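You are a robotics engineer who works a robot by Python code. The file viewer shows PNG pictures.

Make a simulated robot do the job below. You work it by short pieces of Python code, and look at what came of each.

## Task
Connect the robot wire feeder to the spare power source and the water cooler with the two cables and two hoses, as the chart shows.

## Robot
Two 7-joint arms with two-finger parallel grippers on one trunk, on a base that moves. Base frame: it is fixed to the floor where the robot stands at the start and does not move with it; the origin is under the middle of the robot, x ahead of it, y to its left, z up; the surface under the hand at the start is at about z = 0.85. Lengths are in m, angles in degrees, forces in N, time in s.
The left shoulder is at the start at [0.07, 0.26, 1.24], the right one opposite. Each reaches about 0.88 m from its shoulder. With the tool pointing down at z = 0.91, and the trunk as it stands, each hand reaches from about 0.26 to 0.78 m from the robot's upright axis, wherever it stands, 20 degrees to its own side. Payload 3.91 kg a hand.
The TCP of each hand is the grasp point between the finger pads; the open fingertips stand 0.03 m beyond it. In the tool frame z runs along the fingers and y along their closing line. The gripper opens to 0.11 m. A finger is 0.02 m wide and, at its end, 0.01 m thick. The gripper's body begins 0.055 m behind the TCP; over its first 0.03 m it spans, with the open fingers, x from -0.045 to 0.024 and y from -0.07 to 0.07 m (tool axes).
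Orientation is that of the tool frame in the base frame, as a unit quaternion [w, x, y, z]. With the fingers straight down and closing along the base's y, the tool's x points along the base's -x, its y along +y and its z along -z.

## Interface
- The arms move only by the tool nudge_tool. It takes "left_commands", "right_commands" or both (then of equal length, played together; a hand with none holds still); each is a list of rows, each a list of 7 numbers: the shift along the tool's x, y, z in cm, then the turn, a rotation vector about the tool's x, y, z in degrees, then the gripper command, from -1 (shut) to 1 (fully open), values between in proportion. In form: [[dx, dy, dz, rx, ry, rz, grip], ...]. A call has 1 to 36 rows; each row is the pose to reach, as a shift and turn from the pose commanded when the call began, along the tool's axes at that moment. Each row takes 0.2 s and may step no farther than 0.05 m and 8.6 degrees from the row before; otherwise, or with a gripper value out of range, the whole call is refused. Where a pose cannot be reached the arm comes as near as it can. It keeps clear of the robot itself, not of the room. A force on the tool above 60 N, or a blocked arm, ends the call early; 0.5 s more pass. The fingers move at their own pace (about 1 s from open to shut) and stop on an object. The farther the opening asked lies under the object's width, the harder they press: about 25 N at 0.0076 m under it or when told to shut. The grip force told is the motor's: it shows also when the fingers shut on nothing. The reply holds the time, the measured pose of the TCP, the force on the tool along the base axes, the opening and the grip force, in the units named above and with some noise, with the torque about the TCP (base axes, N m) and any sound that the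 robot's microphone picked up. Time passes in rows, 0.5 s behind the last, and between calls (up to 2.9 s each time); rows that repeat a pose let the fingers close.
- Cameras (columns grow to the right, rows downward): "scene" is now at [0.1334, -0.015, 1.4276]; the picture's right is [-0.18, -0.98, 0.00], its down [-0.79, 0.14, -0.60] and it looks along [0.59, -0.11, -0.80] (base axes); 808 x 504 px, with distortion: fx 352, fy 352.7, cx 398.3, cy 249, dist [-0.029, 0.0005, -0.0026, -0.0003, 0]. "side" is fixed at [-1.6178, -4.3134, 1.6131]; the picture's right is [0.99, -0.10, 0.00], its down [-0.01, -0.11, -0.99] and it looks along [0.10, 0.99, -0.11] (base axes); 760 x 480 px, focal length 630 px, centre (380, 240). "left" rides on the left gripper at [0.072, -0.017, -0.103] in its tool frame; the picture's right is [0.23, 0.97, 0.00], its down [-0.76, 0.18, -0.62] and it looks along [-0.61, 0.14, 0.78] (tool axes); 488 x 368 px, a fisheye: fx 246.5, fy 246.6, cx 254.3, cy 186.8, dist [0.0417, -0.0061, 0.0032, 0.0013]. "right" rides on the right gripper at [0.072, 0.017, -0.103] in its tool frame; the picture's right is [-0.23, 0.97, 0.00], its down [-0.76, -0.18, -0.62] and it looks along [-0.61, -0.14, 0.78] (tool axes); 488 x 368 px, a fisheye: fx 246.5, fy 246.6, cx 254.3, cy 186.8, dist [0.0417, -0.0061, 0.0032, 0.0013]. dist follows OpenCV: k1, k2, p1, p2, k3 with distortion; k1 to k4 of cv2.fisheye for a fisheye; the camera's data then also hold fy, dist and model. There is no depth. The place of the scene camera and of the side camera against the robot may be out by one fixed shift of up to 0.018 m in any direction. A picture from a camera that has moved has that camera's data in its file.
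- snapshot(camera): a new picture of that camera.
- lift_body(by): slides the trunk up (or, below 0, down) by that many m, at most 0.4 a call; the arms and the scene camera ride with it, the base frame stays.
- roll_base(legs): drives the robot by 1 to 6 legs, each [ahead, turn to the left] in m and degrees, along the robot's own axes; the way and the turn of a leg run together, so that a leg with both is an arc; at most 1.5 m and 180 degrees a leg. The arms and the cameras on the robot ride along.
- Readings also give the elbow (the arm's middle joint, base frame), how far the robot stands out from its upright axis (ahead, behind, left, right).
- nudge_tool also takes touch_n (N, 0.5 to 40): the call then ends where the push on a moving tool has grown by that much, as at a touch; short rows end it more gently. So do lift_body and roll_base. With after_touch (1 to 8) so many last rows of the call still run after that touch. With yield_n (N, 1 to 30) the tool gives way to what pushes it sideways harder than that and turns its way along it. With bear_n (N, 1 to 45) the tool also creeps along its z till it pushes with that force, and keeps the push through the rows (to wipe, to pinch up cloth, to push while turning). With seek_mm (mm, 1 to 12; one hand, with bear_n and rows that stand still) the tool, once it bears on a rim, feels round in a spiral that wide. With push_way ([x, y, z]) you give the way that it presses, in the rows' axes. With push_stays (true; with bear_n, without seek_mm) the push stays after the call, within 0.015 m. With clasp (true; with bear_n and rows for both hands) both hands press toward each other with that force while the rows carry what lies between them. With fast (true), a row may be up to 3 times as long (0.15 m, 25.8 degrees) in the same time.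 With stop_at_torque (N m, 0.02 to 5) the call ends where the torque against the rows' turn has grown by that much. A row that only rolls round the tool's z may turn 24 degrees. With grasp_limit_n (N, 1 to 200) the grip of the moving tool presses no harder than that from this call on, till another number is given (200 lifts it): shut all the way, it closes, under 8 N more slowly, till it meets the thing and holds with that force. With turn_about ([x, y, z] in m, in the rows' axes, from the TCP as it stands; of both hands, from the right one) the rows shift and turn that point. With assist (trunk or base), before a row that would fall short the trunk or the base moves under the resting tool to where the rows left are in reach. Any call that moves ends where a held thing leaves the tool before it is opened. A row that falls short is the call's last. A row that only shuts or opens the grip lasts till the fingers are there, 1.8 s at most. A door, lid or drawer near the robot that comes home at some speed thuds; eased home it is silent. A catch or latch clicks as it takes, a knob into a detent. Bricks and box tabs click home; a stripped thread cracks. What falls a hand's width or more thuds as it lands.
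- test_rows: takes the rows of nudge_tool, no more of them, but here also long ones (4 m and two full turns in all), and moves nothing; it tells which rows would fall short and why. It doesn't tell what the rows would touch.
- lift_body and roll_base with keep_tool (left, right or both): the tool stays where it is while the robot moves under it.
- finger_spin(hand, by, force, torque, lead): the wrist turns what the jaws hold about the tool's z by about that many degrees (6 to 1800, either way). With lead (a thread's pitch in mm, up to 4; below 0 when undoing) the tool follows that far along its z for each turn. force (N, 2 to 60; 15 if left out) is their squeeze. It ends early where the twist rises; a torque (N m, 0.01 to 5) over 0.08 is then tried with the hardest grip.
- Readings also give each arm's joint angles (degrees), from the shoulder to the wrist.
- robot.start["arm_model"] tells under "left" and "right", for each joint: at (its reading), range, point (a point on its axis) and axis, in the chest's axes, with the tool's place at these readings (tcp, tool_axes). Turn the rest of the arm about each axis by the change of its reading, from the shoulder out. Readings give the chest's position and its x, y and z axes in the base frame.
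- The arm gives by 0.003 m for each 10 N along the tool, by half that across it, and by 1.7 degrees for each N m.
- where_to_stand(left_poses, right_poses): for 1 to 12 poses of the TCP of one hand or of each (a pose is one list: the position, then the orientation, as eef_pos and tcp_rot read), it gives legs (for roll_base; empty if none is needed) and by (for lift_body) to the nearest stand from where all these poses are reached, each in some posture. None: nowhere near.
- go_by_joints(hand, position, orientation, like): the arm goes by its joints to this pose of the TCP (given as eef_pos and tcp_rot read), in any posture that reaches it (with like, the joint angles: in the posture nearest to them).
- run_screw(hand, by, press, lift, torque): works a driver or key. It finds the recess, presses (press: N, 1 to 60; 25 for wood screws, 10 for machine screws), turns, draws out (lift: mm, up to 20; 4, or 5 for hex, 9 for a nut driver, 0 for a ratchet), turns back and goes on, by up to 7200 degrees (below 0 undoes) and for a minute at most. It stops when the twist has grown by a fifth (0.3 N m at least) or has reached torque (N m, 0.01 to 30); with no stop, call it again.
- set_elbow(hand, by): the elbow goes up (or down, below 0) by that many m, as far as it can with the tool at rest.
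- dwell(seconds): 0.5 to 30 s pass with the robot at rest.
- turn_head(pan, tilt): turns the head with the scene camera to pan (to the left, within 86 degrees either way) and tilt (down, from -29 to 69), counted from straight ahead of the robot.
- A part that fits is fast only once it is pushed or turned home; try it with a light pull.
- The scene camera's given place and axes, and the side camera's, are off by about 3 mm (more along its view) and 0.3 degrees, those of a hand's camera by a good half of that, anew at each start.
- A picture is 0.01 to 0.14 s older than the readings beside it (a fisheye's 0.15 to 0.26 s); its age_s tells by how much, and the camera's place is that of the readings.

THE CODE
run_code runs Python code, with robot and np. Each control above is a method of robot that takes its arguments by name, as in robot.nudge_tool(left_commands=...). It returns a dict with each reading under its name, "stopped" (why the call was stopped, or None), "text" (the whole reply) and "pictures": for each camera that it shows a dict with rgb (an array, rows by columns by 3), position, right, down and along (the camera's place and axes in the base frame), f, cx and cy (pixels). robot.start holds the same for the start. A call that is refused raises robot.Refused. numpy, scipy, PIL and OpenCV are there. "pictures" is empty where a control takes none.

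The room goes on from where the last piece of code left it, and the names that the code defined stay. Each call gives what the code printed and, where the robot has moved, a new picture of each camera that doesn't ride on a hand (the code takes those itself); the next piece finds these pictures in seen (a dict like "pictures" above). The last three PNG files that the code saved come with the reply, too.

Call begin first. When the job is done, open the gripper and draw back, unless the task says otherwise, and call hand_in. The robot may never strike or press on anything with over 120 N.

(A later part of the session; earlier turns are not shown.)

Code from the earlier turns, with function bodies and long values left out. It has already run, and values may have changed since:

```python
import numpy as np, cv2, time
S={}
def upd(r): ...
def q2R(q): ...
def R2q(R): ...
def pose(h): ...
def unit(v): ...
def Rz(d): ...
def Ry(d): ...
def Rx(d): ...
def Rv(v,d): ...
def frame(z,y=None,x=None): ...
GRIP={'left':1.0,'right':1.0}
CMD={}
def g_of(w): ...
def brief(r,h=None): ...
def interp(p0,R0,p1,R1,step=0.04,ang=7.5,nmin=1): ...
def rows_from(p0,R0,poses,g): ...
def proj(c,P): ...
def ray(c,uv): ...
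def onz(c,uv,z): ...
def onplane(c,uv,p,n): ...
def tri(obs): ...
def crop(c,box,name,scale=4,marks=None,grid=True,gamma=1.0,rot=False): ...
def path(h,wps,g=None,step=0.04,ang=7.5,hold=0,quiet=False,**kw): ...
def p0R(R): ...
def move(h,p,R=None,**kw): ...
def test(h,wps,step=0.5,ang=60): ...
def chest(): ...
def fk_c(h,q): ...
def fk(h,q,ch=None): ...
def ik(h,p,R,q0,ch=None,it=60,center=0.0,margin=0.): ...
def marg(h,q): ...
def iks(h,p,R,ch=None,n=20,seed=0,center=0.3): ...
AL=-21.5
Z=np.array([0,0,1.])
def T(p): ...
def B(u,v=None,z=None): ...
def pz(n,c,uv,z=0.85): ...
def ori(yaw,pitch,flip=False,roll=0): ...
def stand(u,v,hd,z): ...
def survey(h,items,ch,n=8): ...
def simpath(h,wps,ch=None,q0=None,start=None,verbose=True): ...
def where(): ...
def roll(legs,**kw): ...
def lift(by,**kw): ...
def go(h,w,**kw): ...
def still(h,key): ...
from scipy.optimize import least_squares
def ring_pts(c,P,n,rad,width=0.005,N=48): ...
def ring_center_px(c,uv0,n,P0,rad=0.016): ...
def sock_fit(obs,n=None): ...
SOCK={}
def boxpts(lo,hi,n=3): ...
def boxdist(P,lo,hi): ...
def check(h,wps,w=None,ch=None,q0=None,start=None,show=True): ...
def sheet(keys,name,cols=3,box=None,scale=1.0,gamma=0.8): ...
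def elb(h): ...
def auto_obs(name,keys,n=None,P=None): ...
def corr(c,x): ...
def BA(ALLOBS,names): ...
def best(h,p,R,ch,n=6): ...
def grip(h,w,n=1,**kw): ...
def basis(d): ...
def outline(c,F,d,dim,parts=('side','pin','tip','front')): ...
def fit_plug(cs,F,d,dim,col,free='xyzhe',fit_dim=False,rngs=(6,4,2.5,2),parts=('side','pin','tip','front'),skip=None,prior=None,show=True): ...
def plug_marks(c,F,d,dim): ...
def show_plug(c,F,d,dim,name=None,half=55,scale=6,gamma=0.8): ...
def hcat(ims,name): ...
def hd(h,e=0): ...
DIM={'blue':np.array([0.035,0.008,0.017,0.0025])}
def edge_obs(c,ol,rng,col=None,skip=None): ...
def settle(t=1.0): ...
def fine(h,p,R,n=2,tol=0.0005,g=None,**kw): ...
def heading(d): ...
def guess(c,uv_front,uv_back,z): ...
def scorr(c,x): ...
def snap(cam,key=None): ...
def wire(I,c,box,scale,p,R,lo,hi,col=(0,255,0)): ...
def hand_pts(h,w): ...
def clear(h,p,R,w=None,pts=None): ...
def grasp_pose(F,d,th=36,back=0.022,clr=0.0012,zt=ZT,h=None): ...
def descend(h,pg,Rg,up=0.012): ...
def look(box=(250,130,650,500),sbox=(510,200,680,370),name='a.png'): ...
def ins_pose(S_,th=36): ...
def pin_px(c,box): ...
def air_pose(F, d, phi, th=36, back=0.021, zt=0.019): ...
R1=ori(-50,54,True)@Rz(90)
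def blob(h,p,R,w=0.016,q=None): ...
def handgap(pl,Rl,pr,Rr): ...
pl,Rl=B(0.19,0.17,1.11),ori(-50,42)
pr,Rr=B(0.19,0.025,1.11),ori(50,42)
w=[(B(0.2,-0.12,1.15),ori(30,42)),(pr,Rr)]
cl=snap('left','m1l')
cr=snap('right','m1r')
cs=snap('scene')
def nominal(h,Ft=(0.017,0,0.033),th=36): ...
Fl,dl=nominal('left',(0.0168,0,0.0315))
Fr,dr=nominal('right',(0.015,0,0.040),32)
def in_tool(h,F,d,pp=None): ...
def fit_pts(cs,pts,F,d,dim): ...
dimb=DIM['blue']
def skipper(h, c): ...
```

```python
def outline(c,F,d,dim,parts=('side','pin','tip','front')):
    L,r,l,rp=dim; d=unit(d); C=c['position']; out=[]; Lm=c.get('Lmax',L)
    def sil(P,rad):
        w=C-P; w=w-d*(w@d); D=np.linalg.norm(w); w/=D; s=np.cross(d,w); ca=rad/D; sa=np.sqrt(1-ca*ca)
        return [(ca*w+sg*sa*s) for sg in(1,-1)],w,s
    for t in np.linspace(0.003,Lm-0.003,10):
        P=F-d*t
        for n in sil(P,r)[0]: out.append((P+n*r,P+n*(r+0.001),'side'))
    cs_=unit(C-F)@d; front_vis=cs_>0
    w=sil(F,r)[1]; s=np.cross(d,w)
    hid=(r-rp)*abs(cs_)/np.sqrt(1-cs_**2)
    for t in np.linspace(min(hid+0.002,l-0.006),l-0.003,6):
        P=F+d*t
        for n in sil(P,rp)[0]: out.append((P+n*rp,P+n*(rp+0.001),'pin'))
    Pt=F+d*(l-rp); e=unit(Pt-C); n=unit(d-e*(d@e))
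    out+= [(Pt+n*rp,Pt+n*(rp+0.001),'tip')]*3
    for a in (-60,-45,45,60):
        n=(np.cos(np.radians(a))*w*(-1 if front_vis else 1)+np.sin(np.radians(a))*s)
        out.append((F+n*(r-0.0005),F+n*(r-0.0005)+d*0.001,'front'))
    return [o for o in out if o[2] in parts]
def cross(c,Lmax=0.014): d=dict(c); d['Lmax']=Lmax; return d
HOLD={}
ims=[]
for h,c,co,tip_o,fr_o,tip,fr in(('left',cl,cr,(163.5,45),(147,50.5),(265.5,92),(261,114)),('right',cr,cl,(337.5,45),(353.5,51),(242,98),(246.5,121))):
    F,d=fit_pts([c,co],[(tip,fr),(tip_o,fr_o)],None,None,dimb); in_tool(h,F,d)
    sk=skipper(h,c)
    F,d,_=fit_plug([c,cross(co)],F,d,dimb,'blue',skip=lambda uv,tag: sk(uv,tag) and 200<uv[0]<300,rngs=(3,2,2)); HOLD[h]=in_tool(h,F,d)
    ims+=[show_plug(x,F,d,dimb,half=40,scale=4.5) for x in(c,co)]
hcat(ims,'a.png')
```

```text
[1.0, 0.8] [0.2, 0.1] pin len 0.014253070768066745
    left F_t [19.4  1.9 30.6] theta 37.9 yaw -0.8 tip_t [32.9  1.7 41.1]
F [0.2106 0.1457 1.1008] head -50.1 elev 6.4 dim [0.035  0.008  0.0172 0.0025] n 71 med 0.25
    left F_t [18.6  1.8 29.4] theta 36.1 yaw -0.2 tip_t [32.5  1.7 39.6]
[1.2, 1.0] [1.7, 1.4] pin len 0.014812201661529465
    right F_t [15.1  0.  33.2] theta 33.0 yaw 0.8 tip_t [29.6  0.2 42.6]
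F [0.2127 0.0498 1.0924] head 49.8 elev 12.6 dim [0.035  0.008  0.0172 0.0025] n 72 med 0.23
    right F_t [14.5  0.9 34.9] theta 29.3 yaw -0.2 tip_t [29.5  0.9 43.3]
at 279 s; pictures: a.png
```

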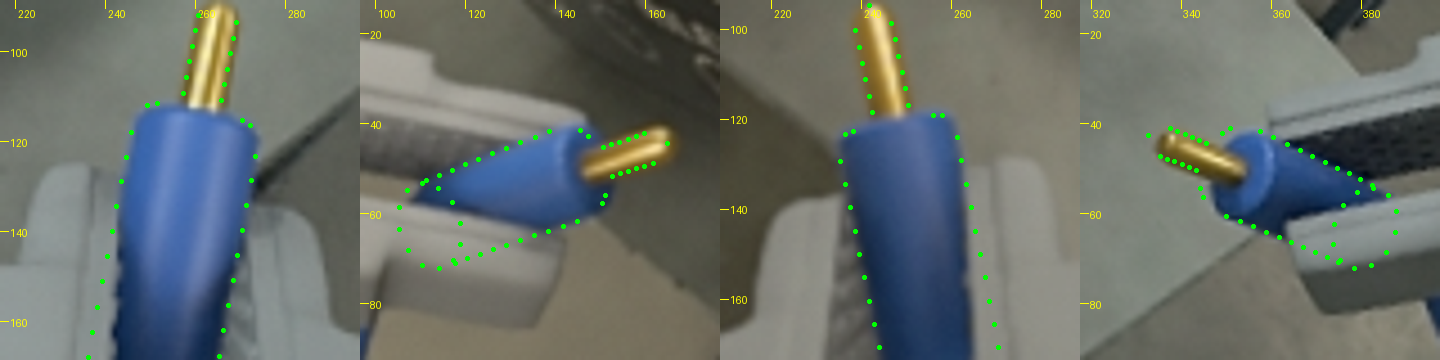

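```python
HOLD['right']=(np.array([14.3,0.8,35.4])/1000,np.array([np.cos(np.radians(30)),0,np.sin(np.radians(30))]))
HOLD['left']=(np.array([18.2,1.9,30.1])/1000,np.array([np.cos(np.radians(37)),0,np.sin(np.radians(37))]))
ims=[]
for h,cc in(('right',cr),('left',cl)):
    M=np.stack([cc['right'],cc['down'],cc['along']],1); uv=proj(cs,cc['position']); box=(int(uv[0]-35),int(uv[1]-40),int(uv[0]+35),int(uv[1]+30))
    I=crop(cs,box,None,8,gamma=0.6); wire(I,cs,box,8,cc['position'],M,[-.012,-.012,-.024],[.012,.012,0]); ims.append(I)
hcat(ims,'a.png')
```

```text
at 279 s; pictures: a.png
```

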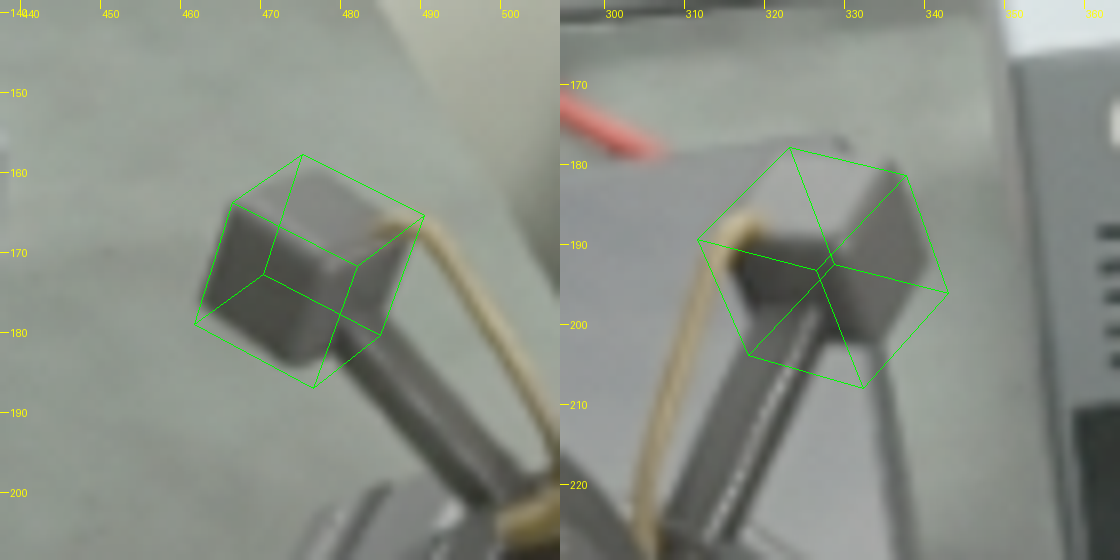

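```python
_hp=hand_pts
def hand_pts(h,w):
    o=_hp(h,w); s=-1 if h=='left' else 1
    M=np.array([[-s*0.23,0.97,0],[-0.76,-s*0.18,-0.62],[-0.61,-s*0.14,0.78]]).T
    o['cam']=boxpts([-.012,-.012,-.024],[.012,.012,0])@M.T+np.array([.072,s*.017,-.103]); return o
NRM=hd(0.7)
def plug_target(h,sock,gap,th=None,tipl=0.0172):
    """tool pose that puts the pin tip gap before the socket face"""
    Ft,dt=HOLD[h]; th=np.degrees(np.arctan2(dt[2],dt[0])) if th is None else th
    R=ori(0.7,th); tip=Ft+dt*tipl
    return sock-NRM*gap-R@tip,R
go('right',[(B(0.2,-0.03,1.11),ori(30,40))],quiet=True)
w=[(B(0.17,0.36,1.08),ori(-10,40))]; check('left',w); go('left',w,step=0.025,quiet=True); elb('left')
pi_,Ri=plug_target('right',SOCK['supply'],0.012,33)
pe,_=plug_target('right',SOCK['supply'],-0.0172,33)
w=[(B(0.27,0.05,1.0),ori(5,35)),(pi_-NRM*0.03,Ri)]
check('right',w+[(pe,Ri)],w=0.016); go('right',w,step=0.025); elb('right')
CMD['right']=None; settle(); move('right',pi_,Ri,step=0.01,quiet=True); fine('right',pi_,Ri)
c=snap('right','i1'); crop(c,(150,0,350,200),'a.png',4,marks=proj(c,[SOCK['supply']]))
```

```text
clearance [(0.099, 'finger/feeder'), (0.147, 'body/feeder'), (0.188, 'finger/knob'), (0.192, 'wrist/feeder')] q [ 108.   10. -132.  141.  -72.  -52.   33.]
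left j [109.3, 8.7, -134.9, 141.1, -67.5, -53.5, 31.8] elbow [0.151 0.492 1.453] left extent v 0.586
clearance [(0.005, 'finger/cooler'), (0.009, 'cam/cooler'), (0.035, 'body/feeder'), (0.038, 'body/cooler')] q [ 73.   9. -96.  61. -49. -34. -50.]
t=288.8 stopped=None
  right p=[0.3584, -0.0345, 0.9385] q=[0.051, 0.943, -0.174, 0.28] F=[-0.1, 0.9, -0.5] T=[-0.03, -0.01, -0.04] open=0.0143 gf=24.9 j=[82.3, 9.5, -117.3, 79.5, -47.3, -33.1, -25.0]
  >> right joints allow a turn about the tool's z of: [360.0, -160.0]
right j [82.3, 9.5, -117.3, 79.5, -47.3, -33.1, -25.0] elbow [ 0.147 -0.099  1.289] left extent v 0.586
fine err mm [-0.3 -1.3  0.4] deg 0.09 F [ 0.3  0.3 -0.7]
at 294 s; pictures: scene, side, a.png
```

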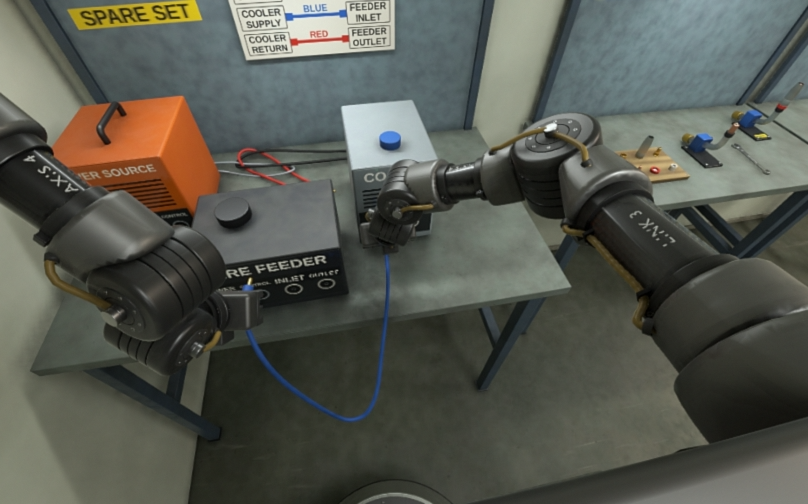

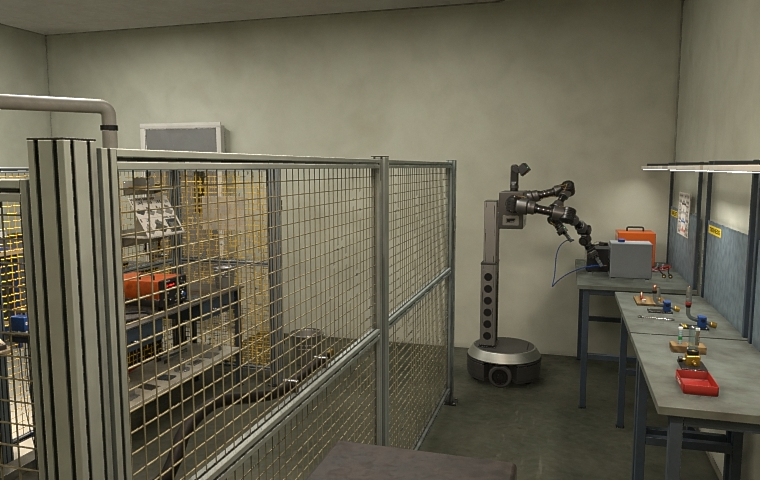

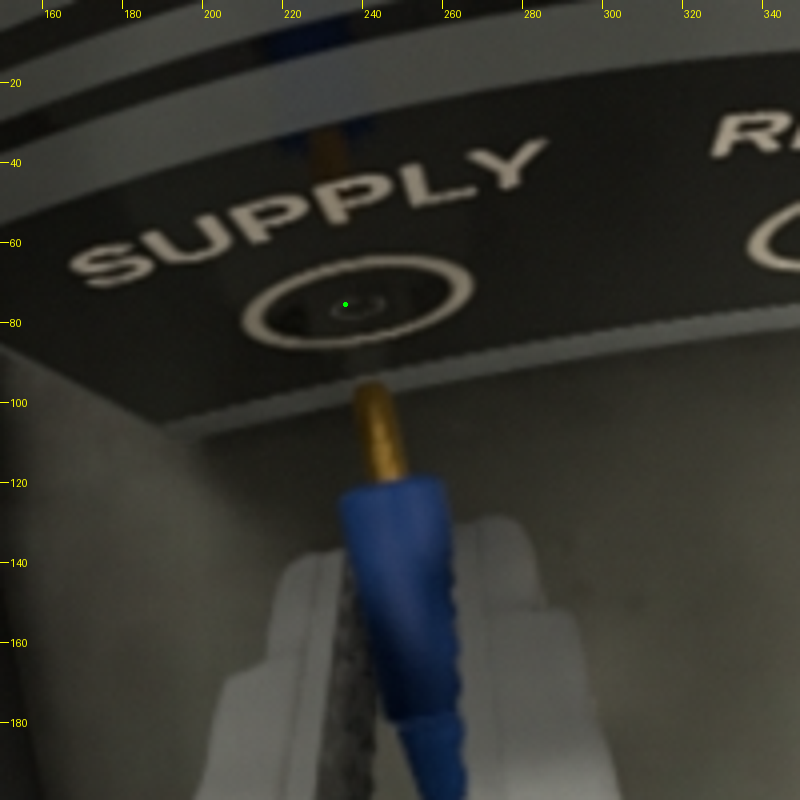

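```python
def ring3d(c,P,n=None,rad=0.01665):
    n=NRM if n is None else n; a=unit(np.cross(Z,n)); b=np.cross(n,a)
    for it in range(3):
        pts=ring_pts(c,P,n,rad,width=0.006 if it==0 else 0.004,N=72)
        def res(x):
            Pn=P+x/1000; ts=np.linspace(0,2*np.pi,721); cur=proj(c,Pn+rad*(np.cos(ts)[:,None]*a+np.sin(ts)[:,None]*b))
            D=pts[:,None]-cur[None,:-1]; k=np.linalg.norm(D,axis=2).argmin(1); tg=cur[k+1]-cur[k]; tg/=np.linalg.norm(tg,axis=1)[:,None]
            dd=pts-cur[k]; return dd[:,0]*tg[:,1]-dd[:,1]*tg[:,0]
        f=least_squares(res,np.zeros(3),loss='soft_l1',f_scale=0.3,diff_step=None,x_scale=1.0,jac=lambda x:np.stack([(res(x+0.05*e)-res(x-0.05*e))/0.1 for e in np.eye(3)],1))
        P=P+f.x/1000
    return P,len(pts),float(np.sqrt(np.mean(f.fun**2)))
def tip_now(h,tipl=0.0172):
    p,R=pose(h); Ft,dt=HOLD[h]; return p+R@(Ft+dt*tipl)
P,n,e=ring3d(c,SOCK['supply']); print('ring',T(P),n,e,'vs map',(T(P-SOCK['supply'])*1000).round(1),'tip-ring',(T(tip_now('right')-P)*1000).round(1))
F,d,_=fit_plug([c],*(lambda p,R:(p+R@HOLD['right'][0],R@HOLD['right'][1]))(*pose('right')),dimb,'blue',skip=skipper('right',c),show=False); in_tool('right',F,d)
```

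```text
ring [0.438  0.0998 0.9156] 72 0.20678003500580383 vs map [ 0.3 -1.6 -2.6] tip-ring [-12.5   0.1   3. ]
    right F_t [11.6  0.2 40. ] theta 32.9 yaw 0.3 tip_t [26.   0.2 49.3]
at 294 s; pictures: none, as the robot has not moved
```

```python
def rel(h,d,step=0.002,g=None,hold=0,**kw):
    p,R=pose(h); d=np.array(d,float); n=max(1,int(np.ceil(np.linalg.norm(d)/step)))
    rows=[[*(R.T@d*100*(i+1)/n),0,0,0,GRIP[h] if g is None else g] for i in range(n)]; rows+=[rows[-1]]*hold
    r=upd(robot.nudge_tool(**{h+'_commands':[[float(x) for x in w] for w in rows]},**kw)); CMD[h]=None; return r
def rep(h,P,tag=''):
    ex=[l for l in S['text'].split('\n') if l.strip() and not l.startswith(('time_s','left_','right_','trunk travel','robot x','stands out','chest','head pan','left joints','right joints'))]
    print(tag,'tip-ring mm',(Rz(AL+0.7).T@(tip_now(h)-P)*1000).round(1),'F',T(S[h+'_wrist_force']).round(1),'Tq',T(S[h+'_ft_torque']).round(2),'open',S[h+'_opening'],'|',' | '.join(ex))
Pring=P
rel('right',NRM*0.006-Z*0.0008,hold=2); rep('right',P)
rel('right',NRM*0.018,step=0.001,touch_n=5); rep('right',P)
settle(0.5); rep('right',P)
c=snap('right','i2'); crop(c,(190,50,300,160),'a.png',6,gamma=0.7)
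```

```text
tip-ring mm [-6.6  2.2  3.5] F [-0.3  0.5 -0.5] Tq [-0.   -0.02 -0.02] open 0.0143 | 
 tip-ring mm [1.4 1.6 2.9] F [-1.   0.9 -0.6] Tq [0.01 0.03 0.  ] open 0.0143 | stopped in row 13 (right hand): the force on the tool changed by as much as was asked; the commanded pose now lies on the row's line, as far along as the tool got
 tip-ring mm [1.4 1.5 3.1] F [-1.8  0.7 -0.4] Tq [ 0.02  0.03 -0.04] open 0.0143 |
at 302 s; pictures: scene, side, a.png
```

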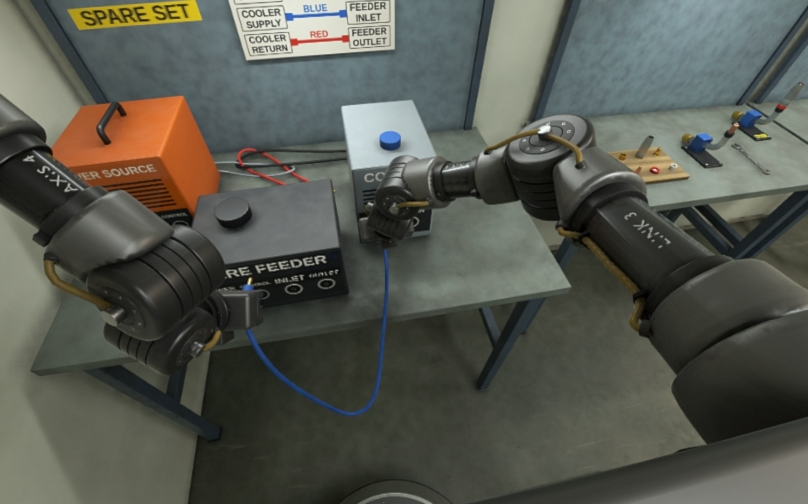

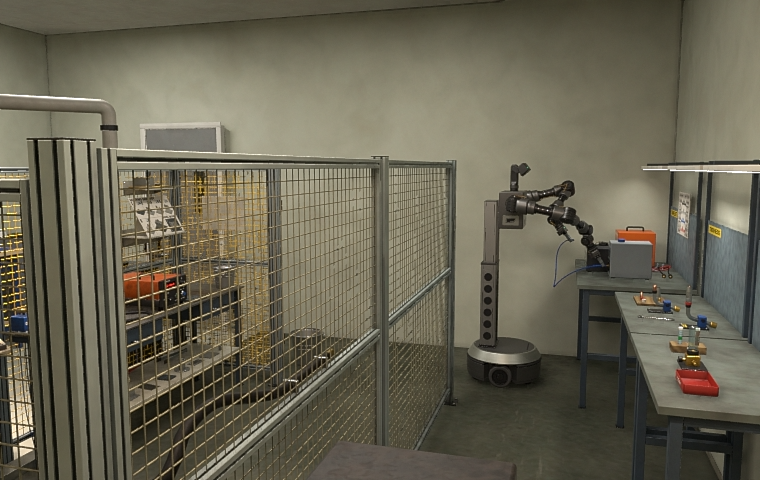

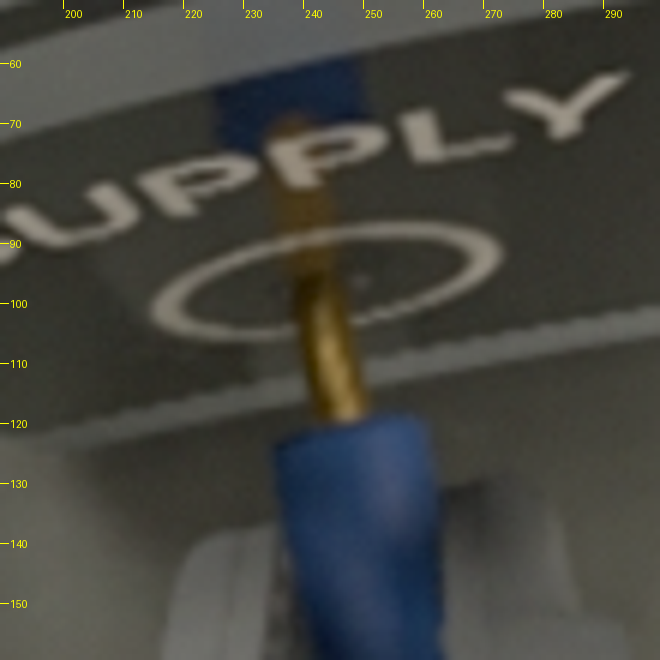

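```python
rel('right',-NRM*0.003,hold=2,step=0.003); rep('right',P)
e=tip_now('right')-P; e-=NRM*(e@NRM)
rel('right',-e+Z*0.0003,hold=4,step=0.004); rep('right',P)
rel('right',NRM*0.010,step=0.001,touch_n=5); settle(0.5); rep('right',P)
c=snap('right','i3'); crop(c,(190,50,300,160),'a.png',6,gamma=0.7)
```

```text
tip-ring mm [0.1 1.4 4.4] F [-0.2 -0.1 -1.2] Tq [ 0.01 -0.02  0.  ] open 0.0143 | 
 tip-ring mm [-0.3  0.9 -0.4] F [-1.1  1.  -1.1] Tq [ 0.01 -0.01 -0.03] open 0.0143 | 
 tip-ring mm [ 7.4  0.7 -0.4] F [-1.4 -0.9 -0.7] Tq [ 0.01 -0.02 -0.04] open 0.0143 |
at 311 s; pictures: scene, side, a.png
```

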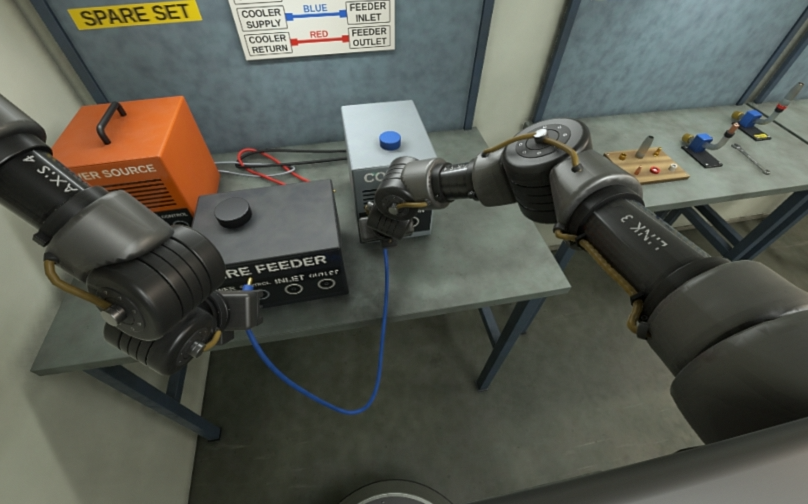

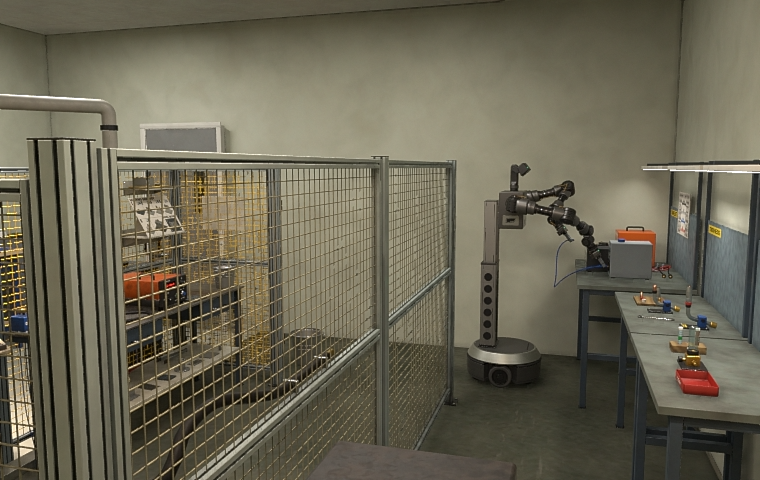

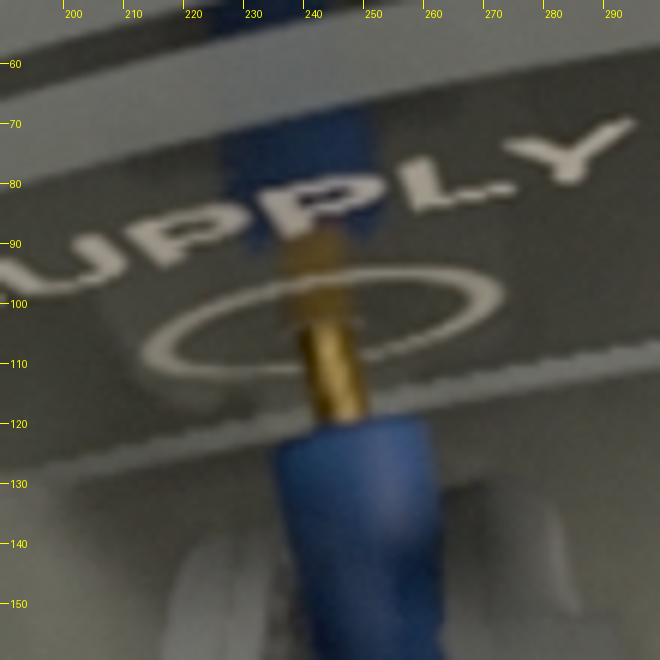

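```python
for i in range(5):
    r=rel('right',NRM*0.003,step=0.001,touch_n=15,hold=2); rep('right',P)
    if r['stopped'] or 'heard' in r['text'] or T(S['right_wrist_force'])[0]<-12: break
c=snap('right','i4'); crop(c,(190,50,300,160),'a.png',6,gamma=0.7)
```

```text
tip-ring mm [ 7.8  0.8 -0.5] F [-6.2 -0.2  1.3] Tq [-0.    0.01 -0.04] open 0.0143 | 
 tip-ring mm [10.9 -0.4 -0.7] F [-6.5  0.8  1.2] Tq [0.   0.04 0.05] open 0.0143 | 
 tip-ring mm [12.   0.5 -0.2] F [-10.3   0.3   0.7] Tq [ 0.01  0.14 -0.01] open 0.0143 | 
 tip-ring mm [13.5  1.3 -0.2] F [-13.    0.6   2.2] Tq [ 0.03  0.24 -0.03] open 0.0143 |
at 319 s; pictures: scene, side, a.png
```

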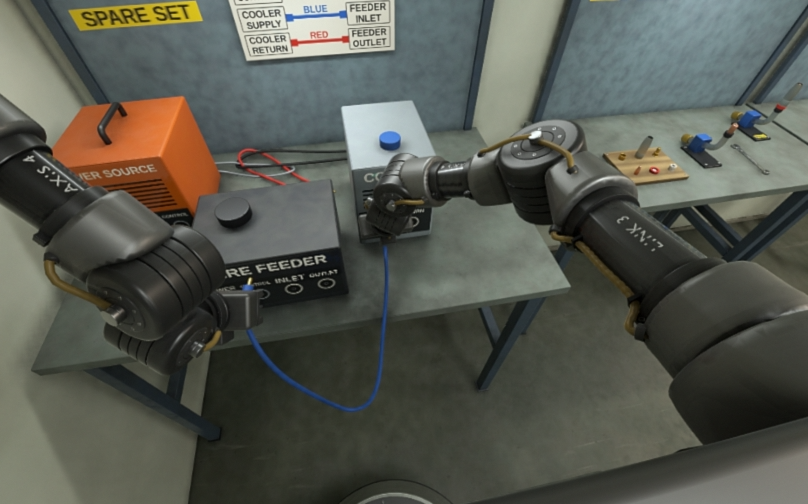

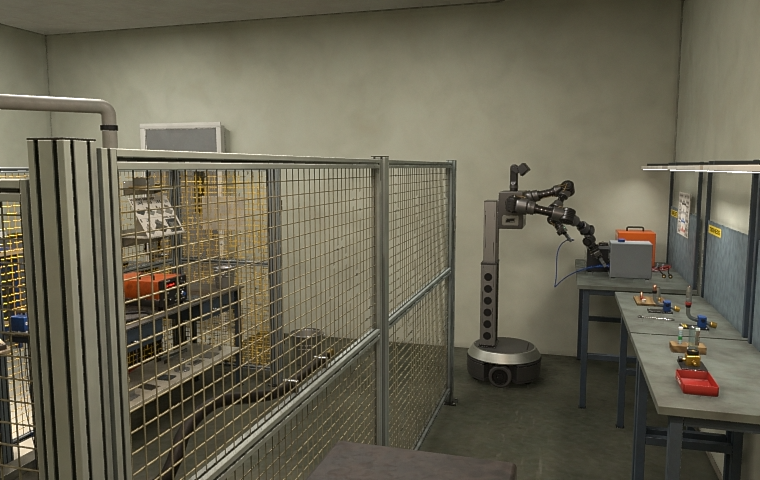

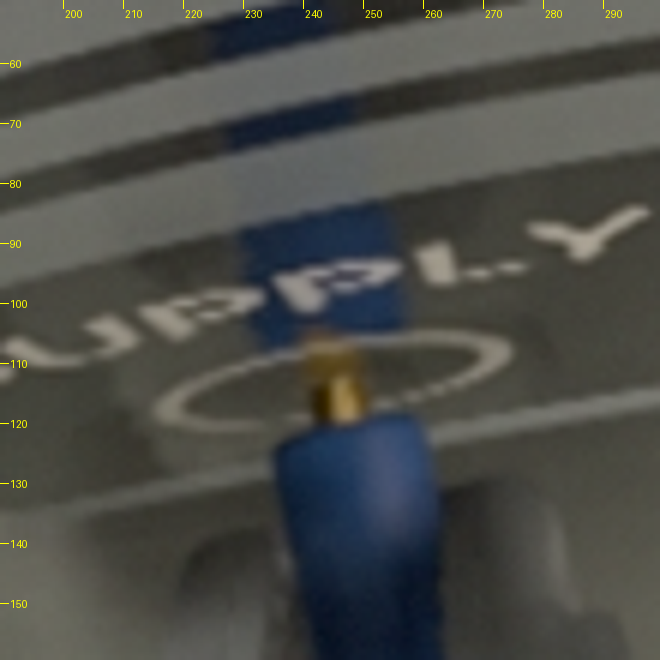

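```python
for i in range(5):
    r=rel('right',NRM*0.003,step=0.001,touch_n=15,hold=2); rep('right',P)
    if r['stopped'] or 'heard' in r['text'] or T(S['right_wrist_force'])[0]<-26: break
c=snap('right','i5'); crop(c,(190,50,300,160),'a.png',6,gamma=0.7)
```

```text
tip-ring mm [15.8  0.9  1. ] F [-13.9   0.7   1.2] Tq [ 0.04  0.33 -0.05] open 0.0143 | heard: snap
at 323 s; pictures: scene, side, a.png
```

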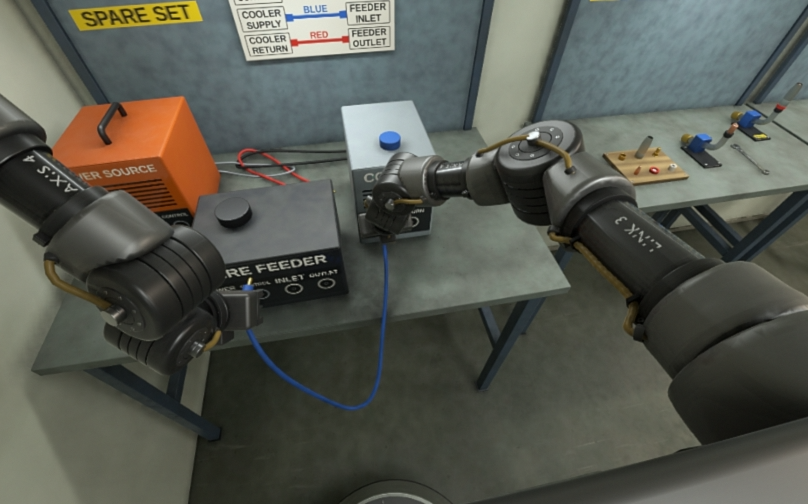

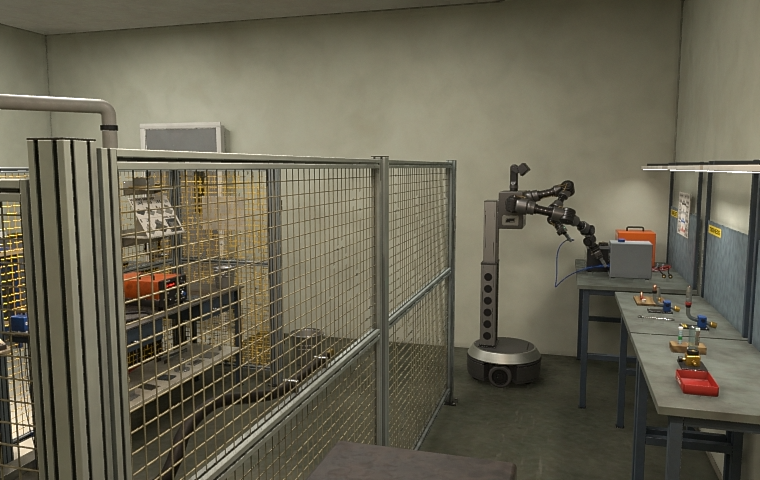

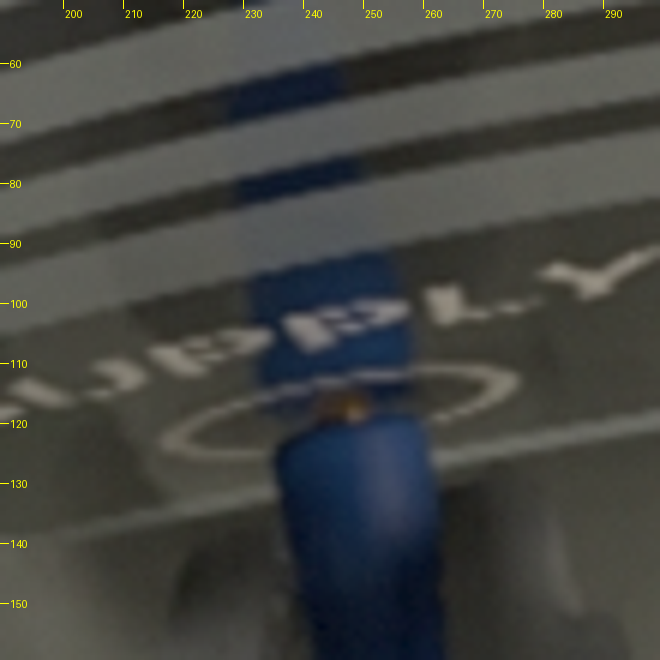

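```python
r=rel('right',NRM*0.003,step=0.001,touch_n=9,hold=2); settle(0.5); rep('right',P,'home')
c1=snap('right')
for i in range(6):
    r=rel('right',-NRM*0.002,step=0.001,hold=3); rep('right',P,'pull')
    if T(S['right_wrist_force'])[0]>3.5 or 'heard' in r['text']: break
c2=snap('right')
hcat([crop(c,(200,70,290,160),None,6,gamma=0.7) for c in(c1,c2)],'a.png')
```

```text
home tip-ring mm [19.1  0.7  0.2] F [-15.6   1.2   2. ] Tq [ 0.05  0.3  -0.07] open 0.0143 | 
pull tip-ring mm [19.2  0.6  0.4] F [-12.6   0.8   1.4] Tq [-0.03  0.29 -0.07] open 0.0143 | 
pull tip-ring mm [19.2  0.7  0.2] F [-9.7  0.8  2. ] Tq [ 0.04  0.3  -0.04] open 0.0143 | 
pull tip-ring mm [19.2  0.7  0.4] F [-6.4  2.   2.2] Tq [0.05 0.22 0.  ] open 0.0143 | 
pull tip-ring mm [19.2  0.6  0.4] F [0.6 4.3 0.9] Tq [0.02 0.11 0.01] open 0.0143 | 
pull tip-ring mm [15.7  0.  -0.9] F [3.8 2.  0.6] Tq [ 0.05  0.04 -0.01] open 0.0143 |
at 334 s; pictures: scene, side, a.png
```

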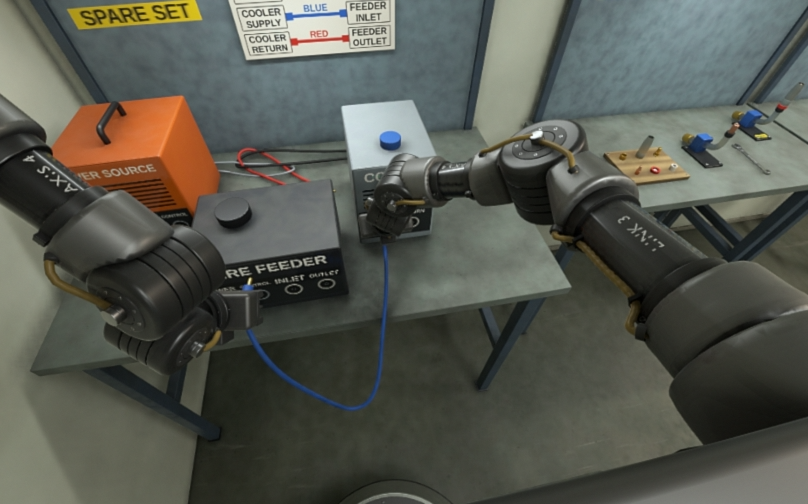

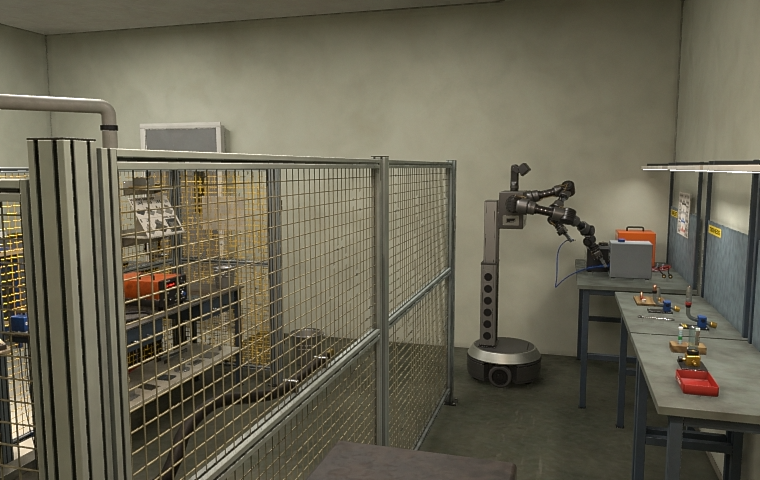

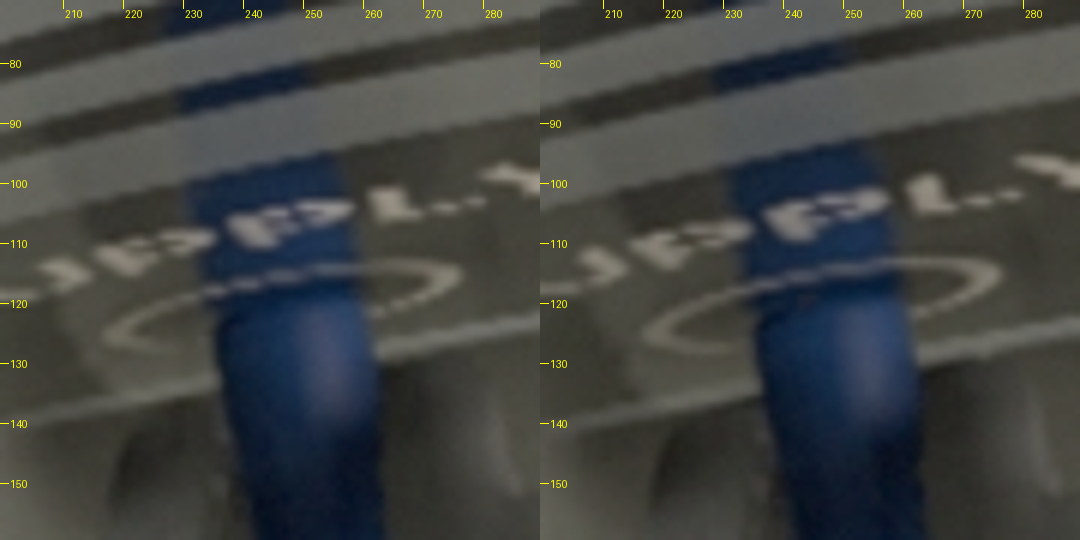

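```python
def relax(h,P):
    for i in range(5):
        settle(0.6); f=np.array(S[h+'_wrist_force'])@NRM
        if -4<f<0.5: break
        rel(h,NRM*np.clip((f+1.5)*0.00045,-0.004,0.004),step=0.002,hold=2)
    rep(h,P,'relaxed')
def release(h,w=0.04):
    grip(h,w); settle(0.5)
    print('opening',S[h+'_opening'],'gf',S[h+'_gripper_force'])
    assert S[h+'_gripper_force']<1.0 and abs(S[h+'_opening']-w)<0.002
    p,R=pose(h); CMD[h]=None
    r=move(h,p-R[:,2]*0.035+Z*0.015,R,step=0.006,touch_n=5,quiet=True); print(r['stopped'])
rel('right',NRM*0.004,step=0.001,touch_n=10,hold=2); rep('right',P)
relax('right',P); release('right')
c=still('right','i6')
p,R=pose('right'); w=[(p+B(-0.03,-0.02,0.06),R),(B(0.27,-0.08,1.1),ori(10,40))]; check('right',w); go('right',w,quiet=True)
crop(c,(150,0,350,200),'a.png',3,gamma=0.7)
```

```text
tip-ring mm [15.6  0.2 -0.9] F [-4.7  1.1  2.2] Tq [ 0.05  0.11 -0.04] open 0.0143 | 
relaxed tip-ring mm [15.6  0.2 -1. ] F [-2.1  0.4  0.8] Tq [-0.01  0.08 -0.05] open 0.0143 | 
t=341.3 stopped=None
  right p=[0.4171, -0.0561, 0.9373] q=[0.052, 0.943, -0.175, 0.277] F=[0.2, -0.1, -0.3] T=[0.02, 0.01, -0.02] open=0.0408 gf=0.1 j=[80.8, 5.2, -117.0, 61.3, -42.9, -22.8, -35.3]
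  >> right joints allow a turn about the tool's z of: [360.0, -160.0]
opening 0.0408 gf 0.0
None
clearance [(0.031, 'finger/cooler'), (0.045, 'body/feeder'), (0.051, 'cam/cooler'), (0.064, 'body/cooler')] q [ 89.  51. -98. 121. -57. -37. -42.]
at 347 s; pictures: scene, side, a.png
```

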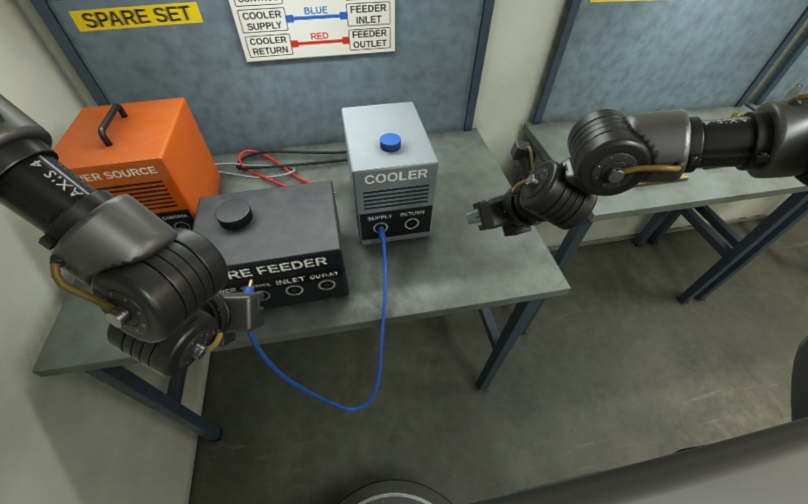

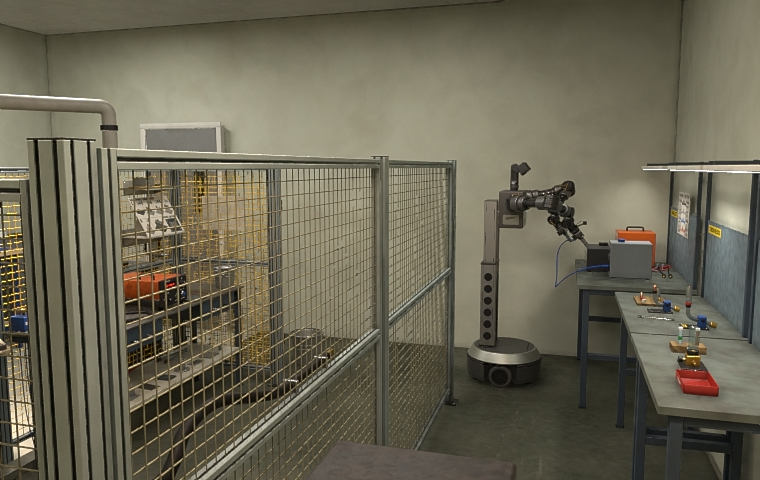

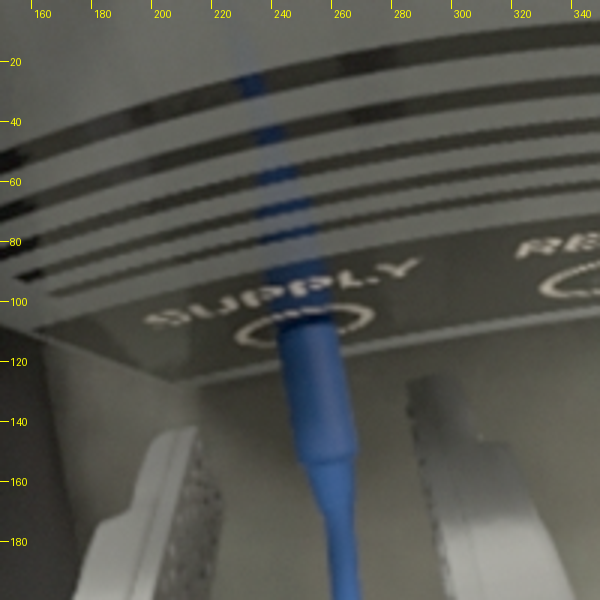

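```python
TIPL={'left':0.0172,'right':0.0172}
def tip_now(h):
    p,R=pose(h); Ft,dt=HOLD[h]; return p+R@(Ft+dt*TIPL[h])
def align(h,name,gap=0.008,n=3,dz=0.0):
    P=SOCK[name]
    for i in range(n+1):
        settle(0.8); c=snap(h); P,k,e=ring3d(c,P)
        err=tip_now(h)-(P-NRM*gap+Z*dz)
        print('ring-map',(T(P-SOCK[name])*1000).round(1),k,round(e,2),'err',(T(err)*1000).round(1))
        lat=err-NRM*(err@NRM)
        if (np.linalg.norm(lat)<0.0008 and abs(err@NRM)<0.004) or i==n: break
        rel(h,-err,step=0.004,hold=1,touch_n=5)
    return P,c
pi_,Ri=plug_target('left',SOCK['inlet'],0.016)
pe,_=plug_target('left',SOCK['inlet'],-0.0172)
w=[(pi_-NRM*0.02+Z*0.03,Ri),(pi_,Ri)]
check('left',w+[(pe,Ri)],w=0.016); simpath('left',w+[(pe,Ri)]); go('left',w,step=0.02); elb('left')
P,c=align('left','inlet')
crop(c,(160,0,360,200),'a.png',3,marks=proj(c,[P,tip_now('left')]))
```

```text
clearance [(0.004, 'finger/feeder'), (0.041, 'cam/feeder'), (0.043, 'body/feeder'), (0.05, 'finger/table')] q [  76.   16. -113.  100.  -60.  -55.   -9.]
   [0.206 0.314 0.96 ] [  85.    8. -125.  113.  -73.  -53.   23.] minmarg 10 err [0.    0.011] elbow [0.16 0.48 1.31]
   [0.226 0.314 0.93 ] [  78.   13. -118.  106.  -66.  -56.    5.] minmarg 18 err [0.    0.003] elbow [0.15 0.51 1.26]
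   [0.259 0.315 0.93 ] [  75.   16. -112.  100.  -61.  -55.   -9.] minmarg 23 err [0.    0.001] elbow [0.14 0.54 1.25]
t=352.9 stopped=None
  left p=[0.3254, 0.2091, 0.929] q=[0.061, 0.932, -0.171, 0.313] F=[1.3, -0.3, -0.9] T=[0.03, -0.05, 0.02] open=0.0144 gf=25.5 j=[82.4, 9.2, -126.7, 106.0, -60.4, -54.0, 9.2]
  >> left joints allow a turn about the tool's z of: [190.0, -360.0]
left j [82.4, 9.2, -126.7, 106.0, -60.4, -54.0, 9.2] elbow [0.159 0.491 1.292] left extent v 0.574
ring-map [ 0.6 -0.8 -0.9] 72 0.07 err [-8.1 -0.2  0.3]
ring-map [-0.   0.3 -1.2] 72 0.07 err [-0.8 -1.  -0.4]
ring-map [ 1.2 -1.3 -0.8] 72 0.07 err [-0.4  1.7 -0.2]
ring-map [ 0.1  0.1 -0.7] 72 0.09 err [ 0.4 -0.8  0.2]
at 361 s; pictures: scene, side, a.png
```

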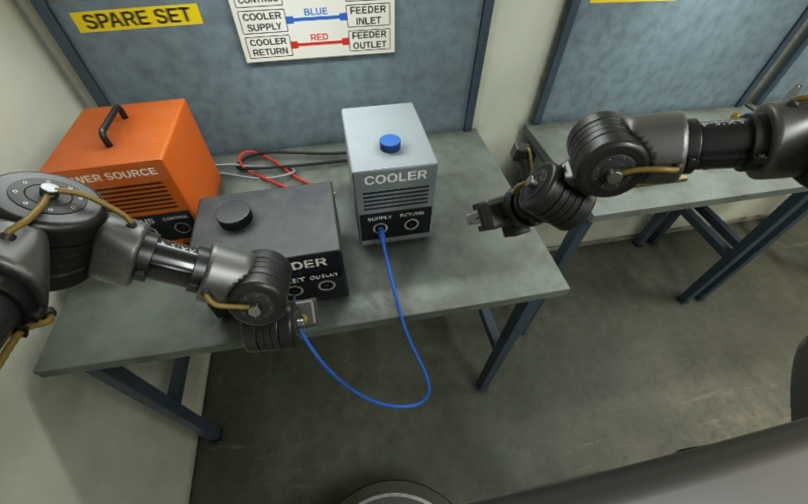

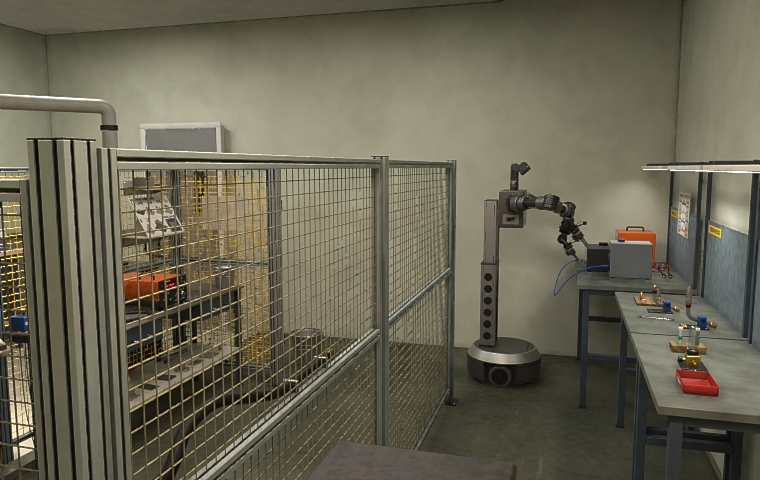

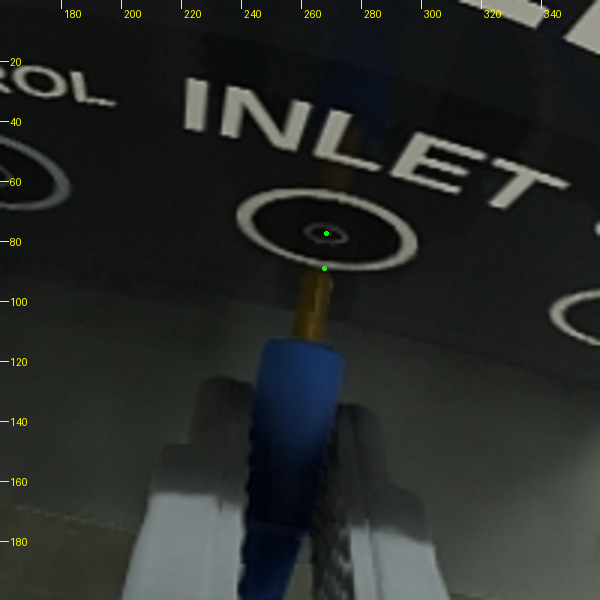

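```python
def depth(h,P): return (tip_now(h)-P)@NRM
def push_home(h,P,fmax=30,n=10):
    snapd=False
    for i in range(n):
        r=rel(h,NRM*0.003,step=0.001,touch_n=15,hold=2); rep(h,P)
        f=-np.array(S[h+'_wrist_force'])@NRM
        if 'heard' in r['text']: snapd=True; break
        if r['stopped'] or f>fmax: break
    if snapd:
        r=rel(h,NRM*0.004,step=0.001,touch_n=8,hold=2); rep(h,P,'home')
    return snapd
r=rel('left',NRM*0.014,step=0.001,touch_n=5); settle(0.5); rep('left',P)
c=snap('left'); ims=[crop(c,(215,55,315,155),None,5,gamma=0.7)]
if depth('left',P)>0.004:
    ok=push_home('left',P); c=still('left',None); ims.append(crop(c,(215,55,315,155),None,5,gamma=0.7))
hcat(ims,'a.png')
```

```text
tip-ring mm [ 6.  -1.1 -1.9] F [-3.3  1.1 -1.9] Tq [0.01 0.11 0.09] open 0.0144 | 
 tip-ring mm [ 8.3 -0.6 -1.4] F [-2.3  1.1 -3.2] Tq [-0.01  0.14  0.09] open 0.0144 | 
 tip-ring mm [11.2 -1.2 -1.6] F [-5.1  2.  -1.5] Tq [0.01 0.17 0.11] open 0.0144 | 
 tip-ring mm [12.2 -0.1 -2.2] F [-8.6  0.9 -1. ] Tq [0.02 0.06 0.09] open 0.0144 | 
 tip-ring mm [12.5 -1.  -0.4] F [-12.7   2.   -2.8] Tq [0.02 0.19 0.15] open 0.0144 | 
 tip-ring mm [16.2 -0.5 -1.5] F [-11.3   1.8  -2.3] Tq [0.01 0.19 0.14] open 0.0144 | heard: snap
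home tip-ring mm [16.6 -0.6 -1.5] F [-16.3   3.1  -1.9] Tq [0.06 0.24 0.15] open 0.0144 |
at 375 s; pictures: scene, side, a.png
```

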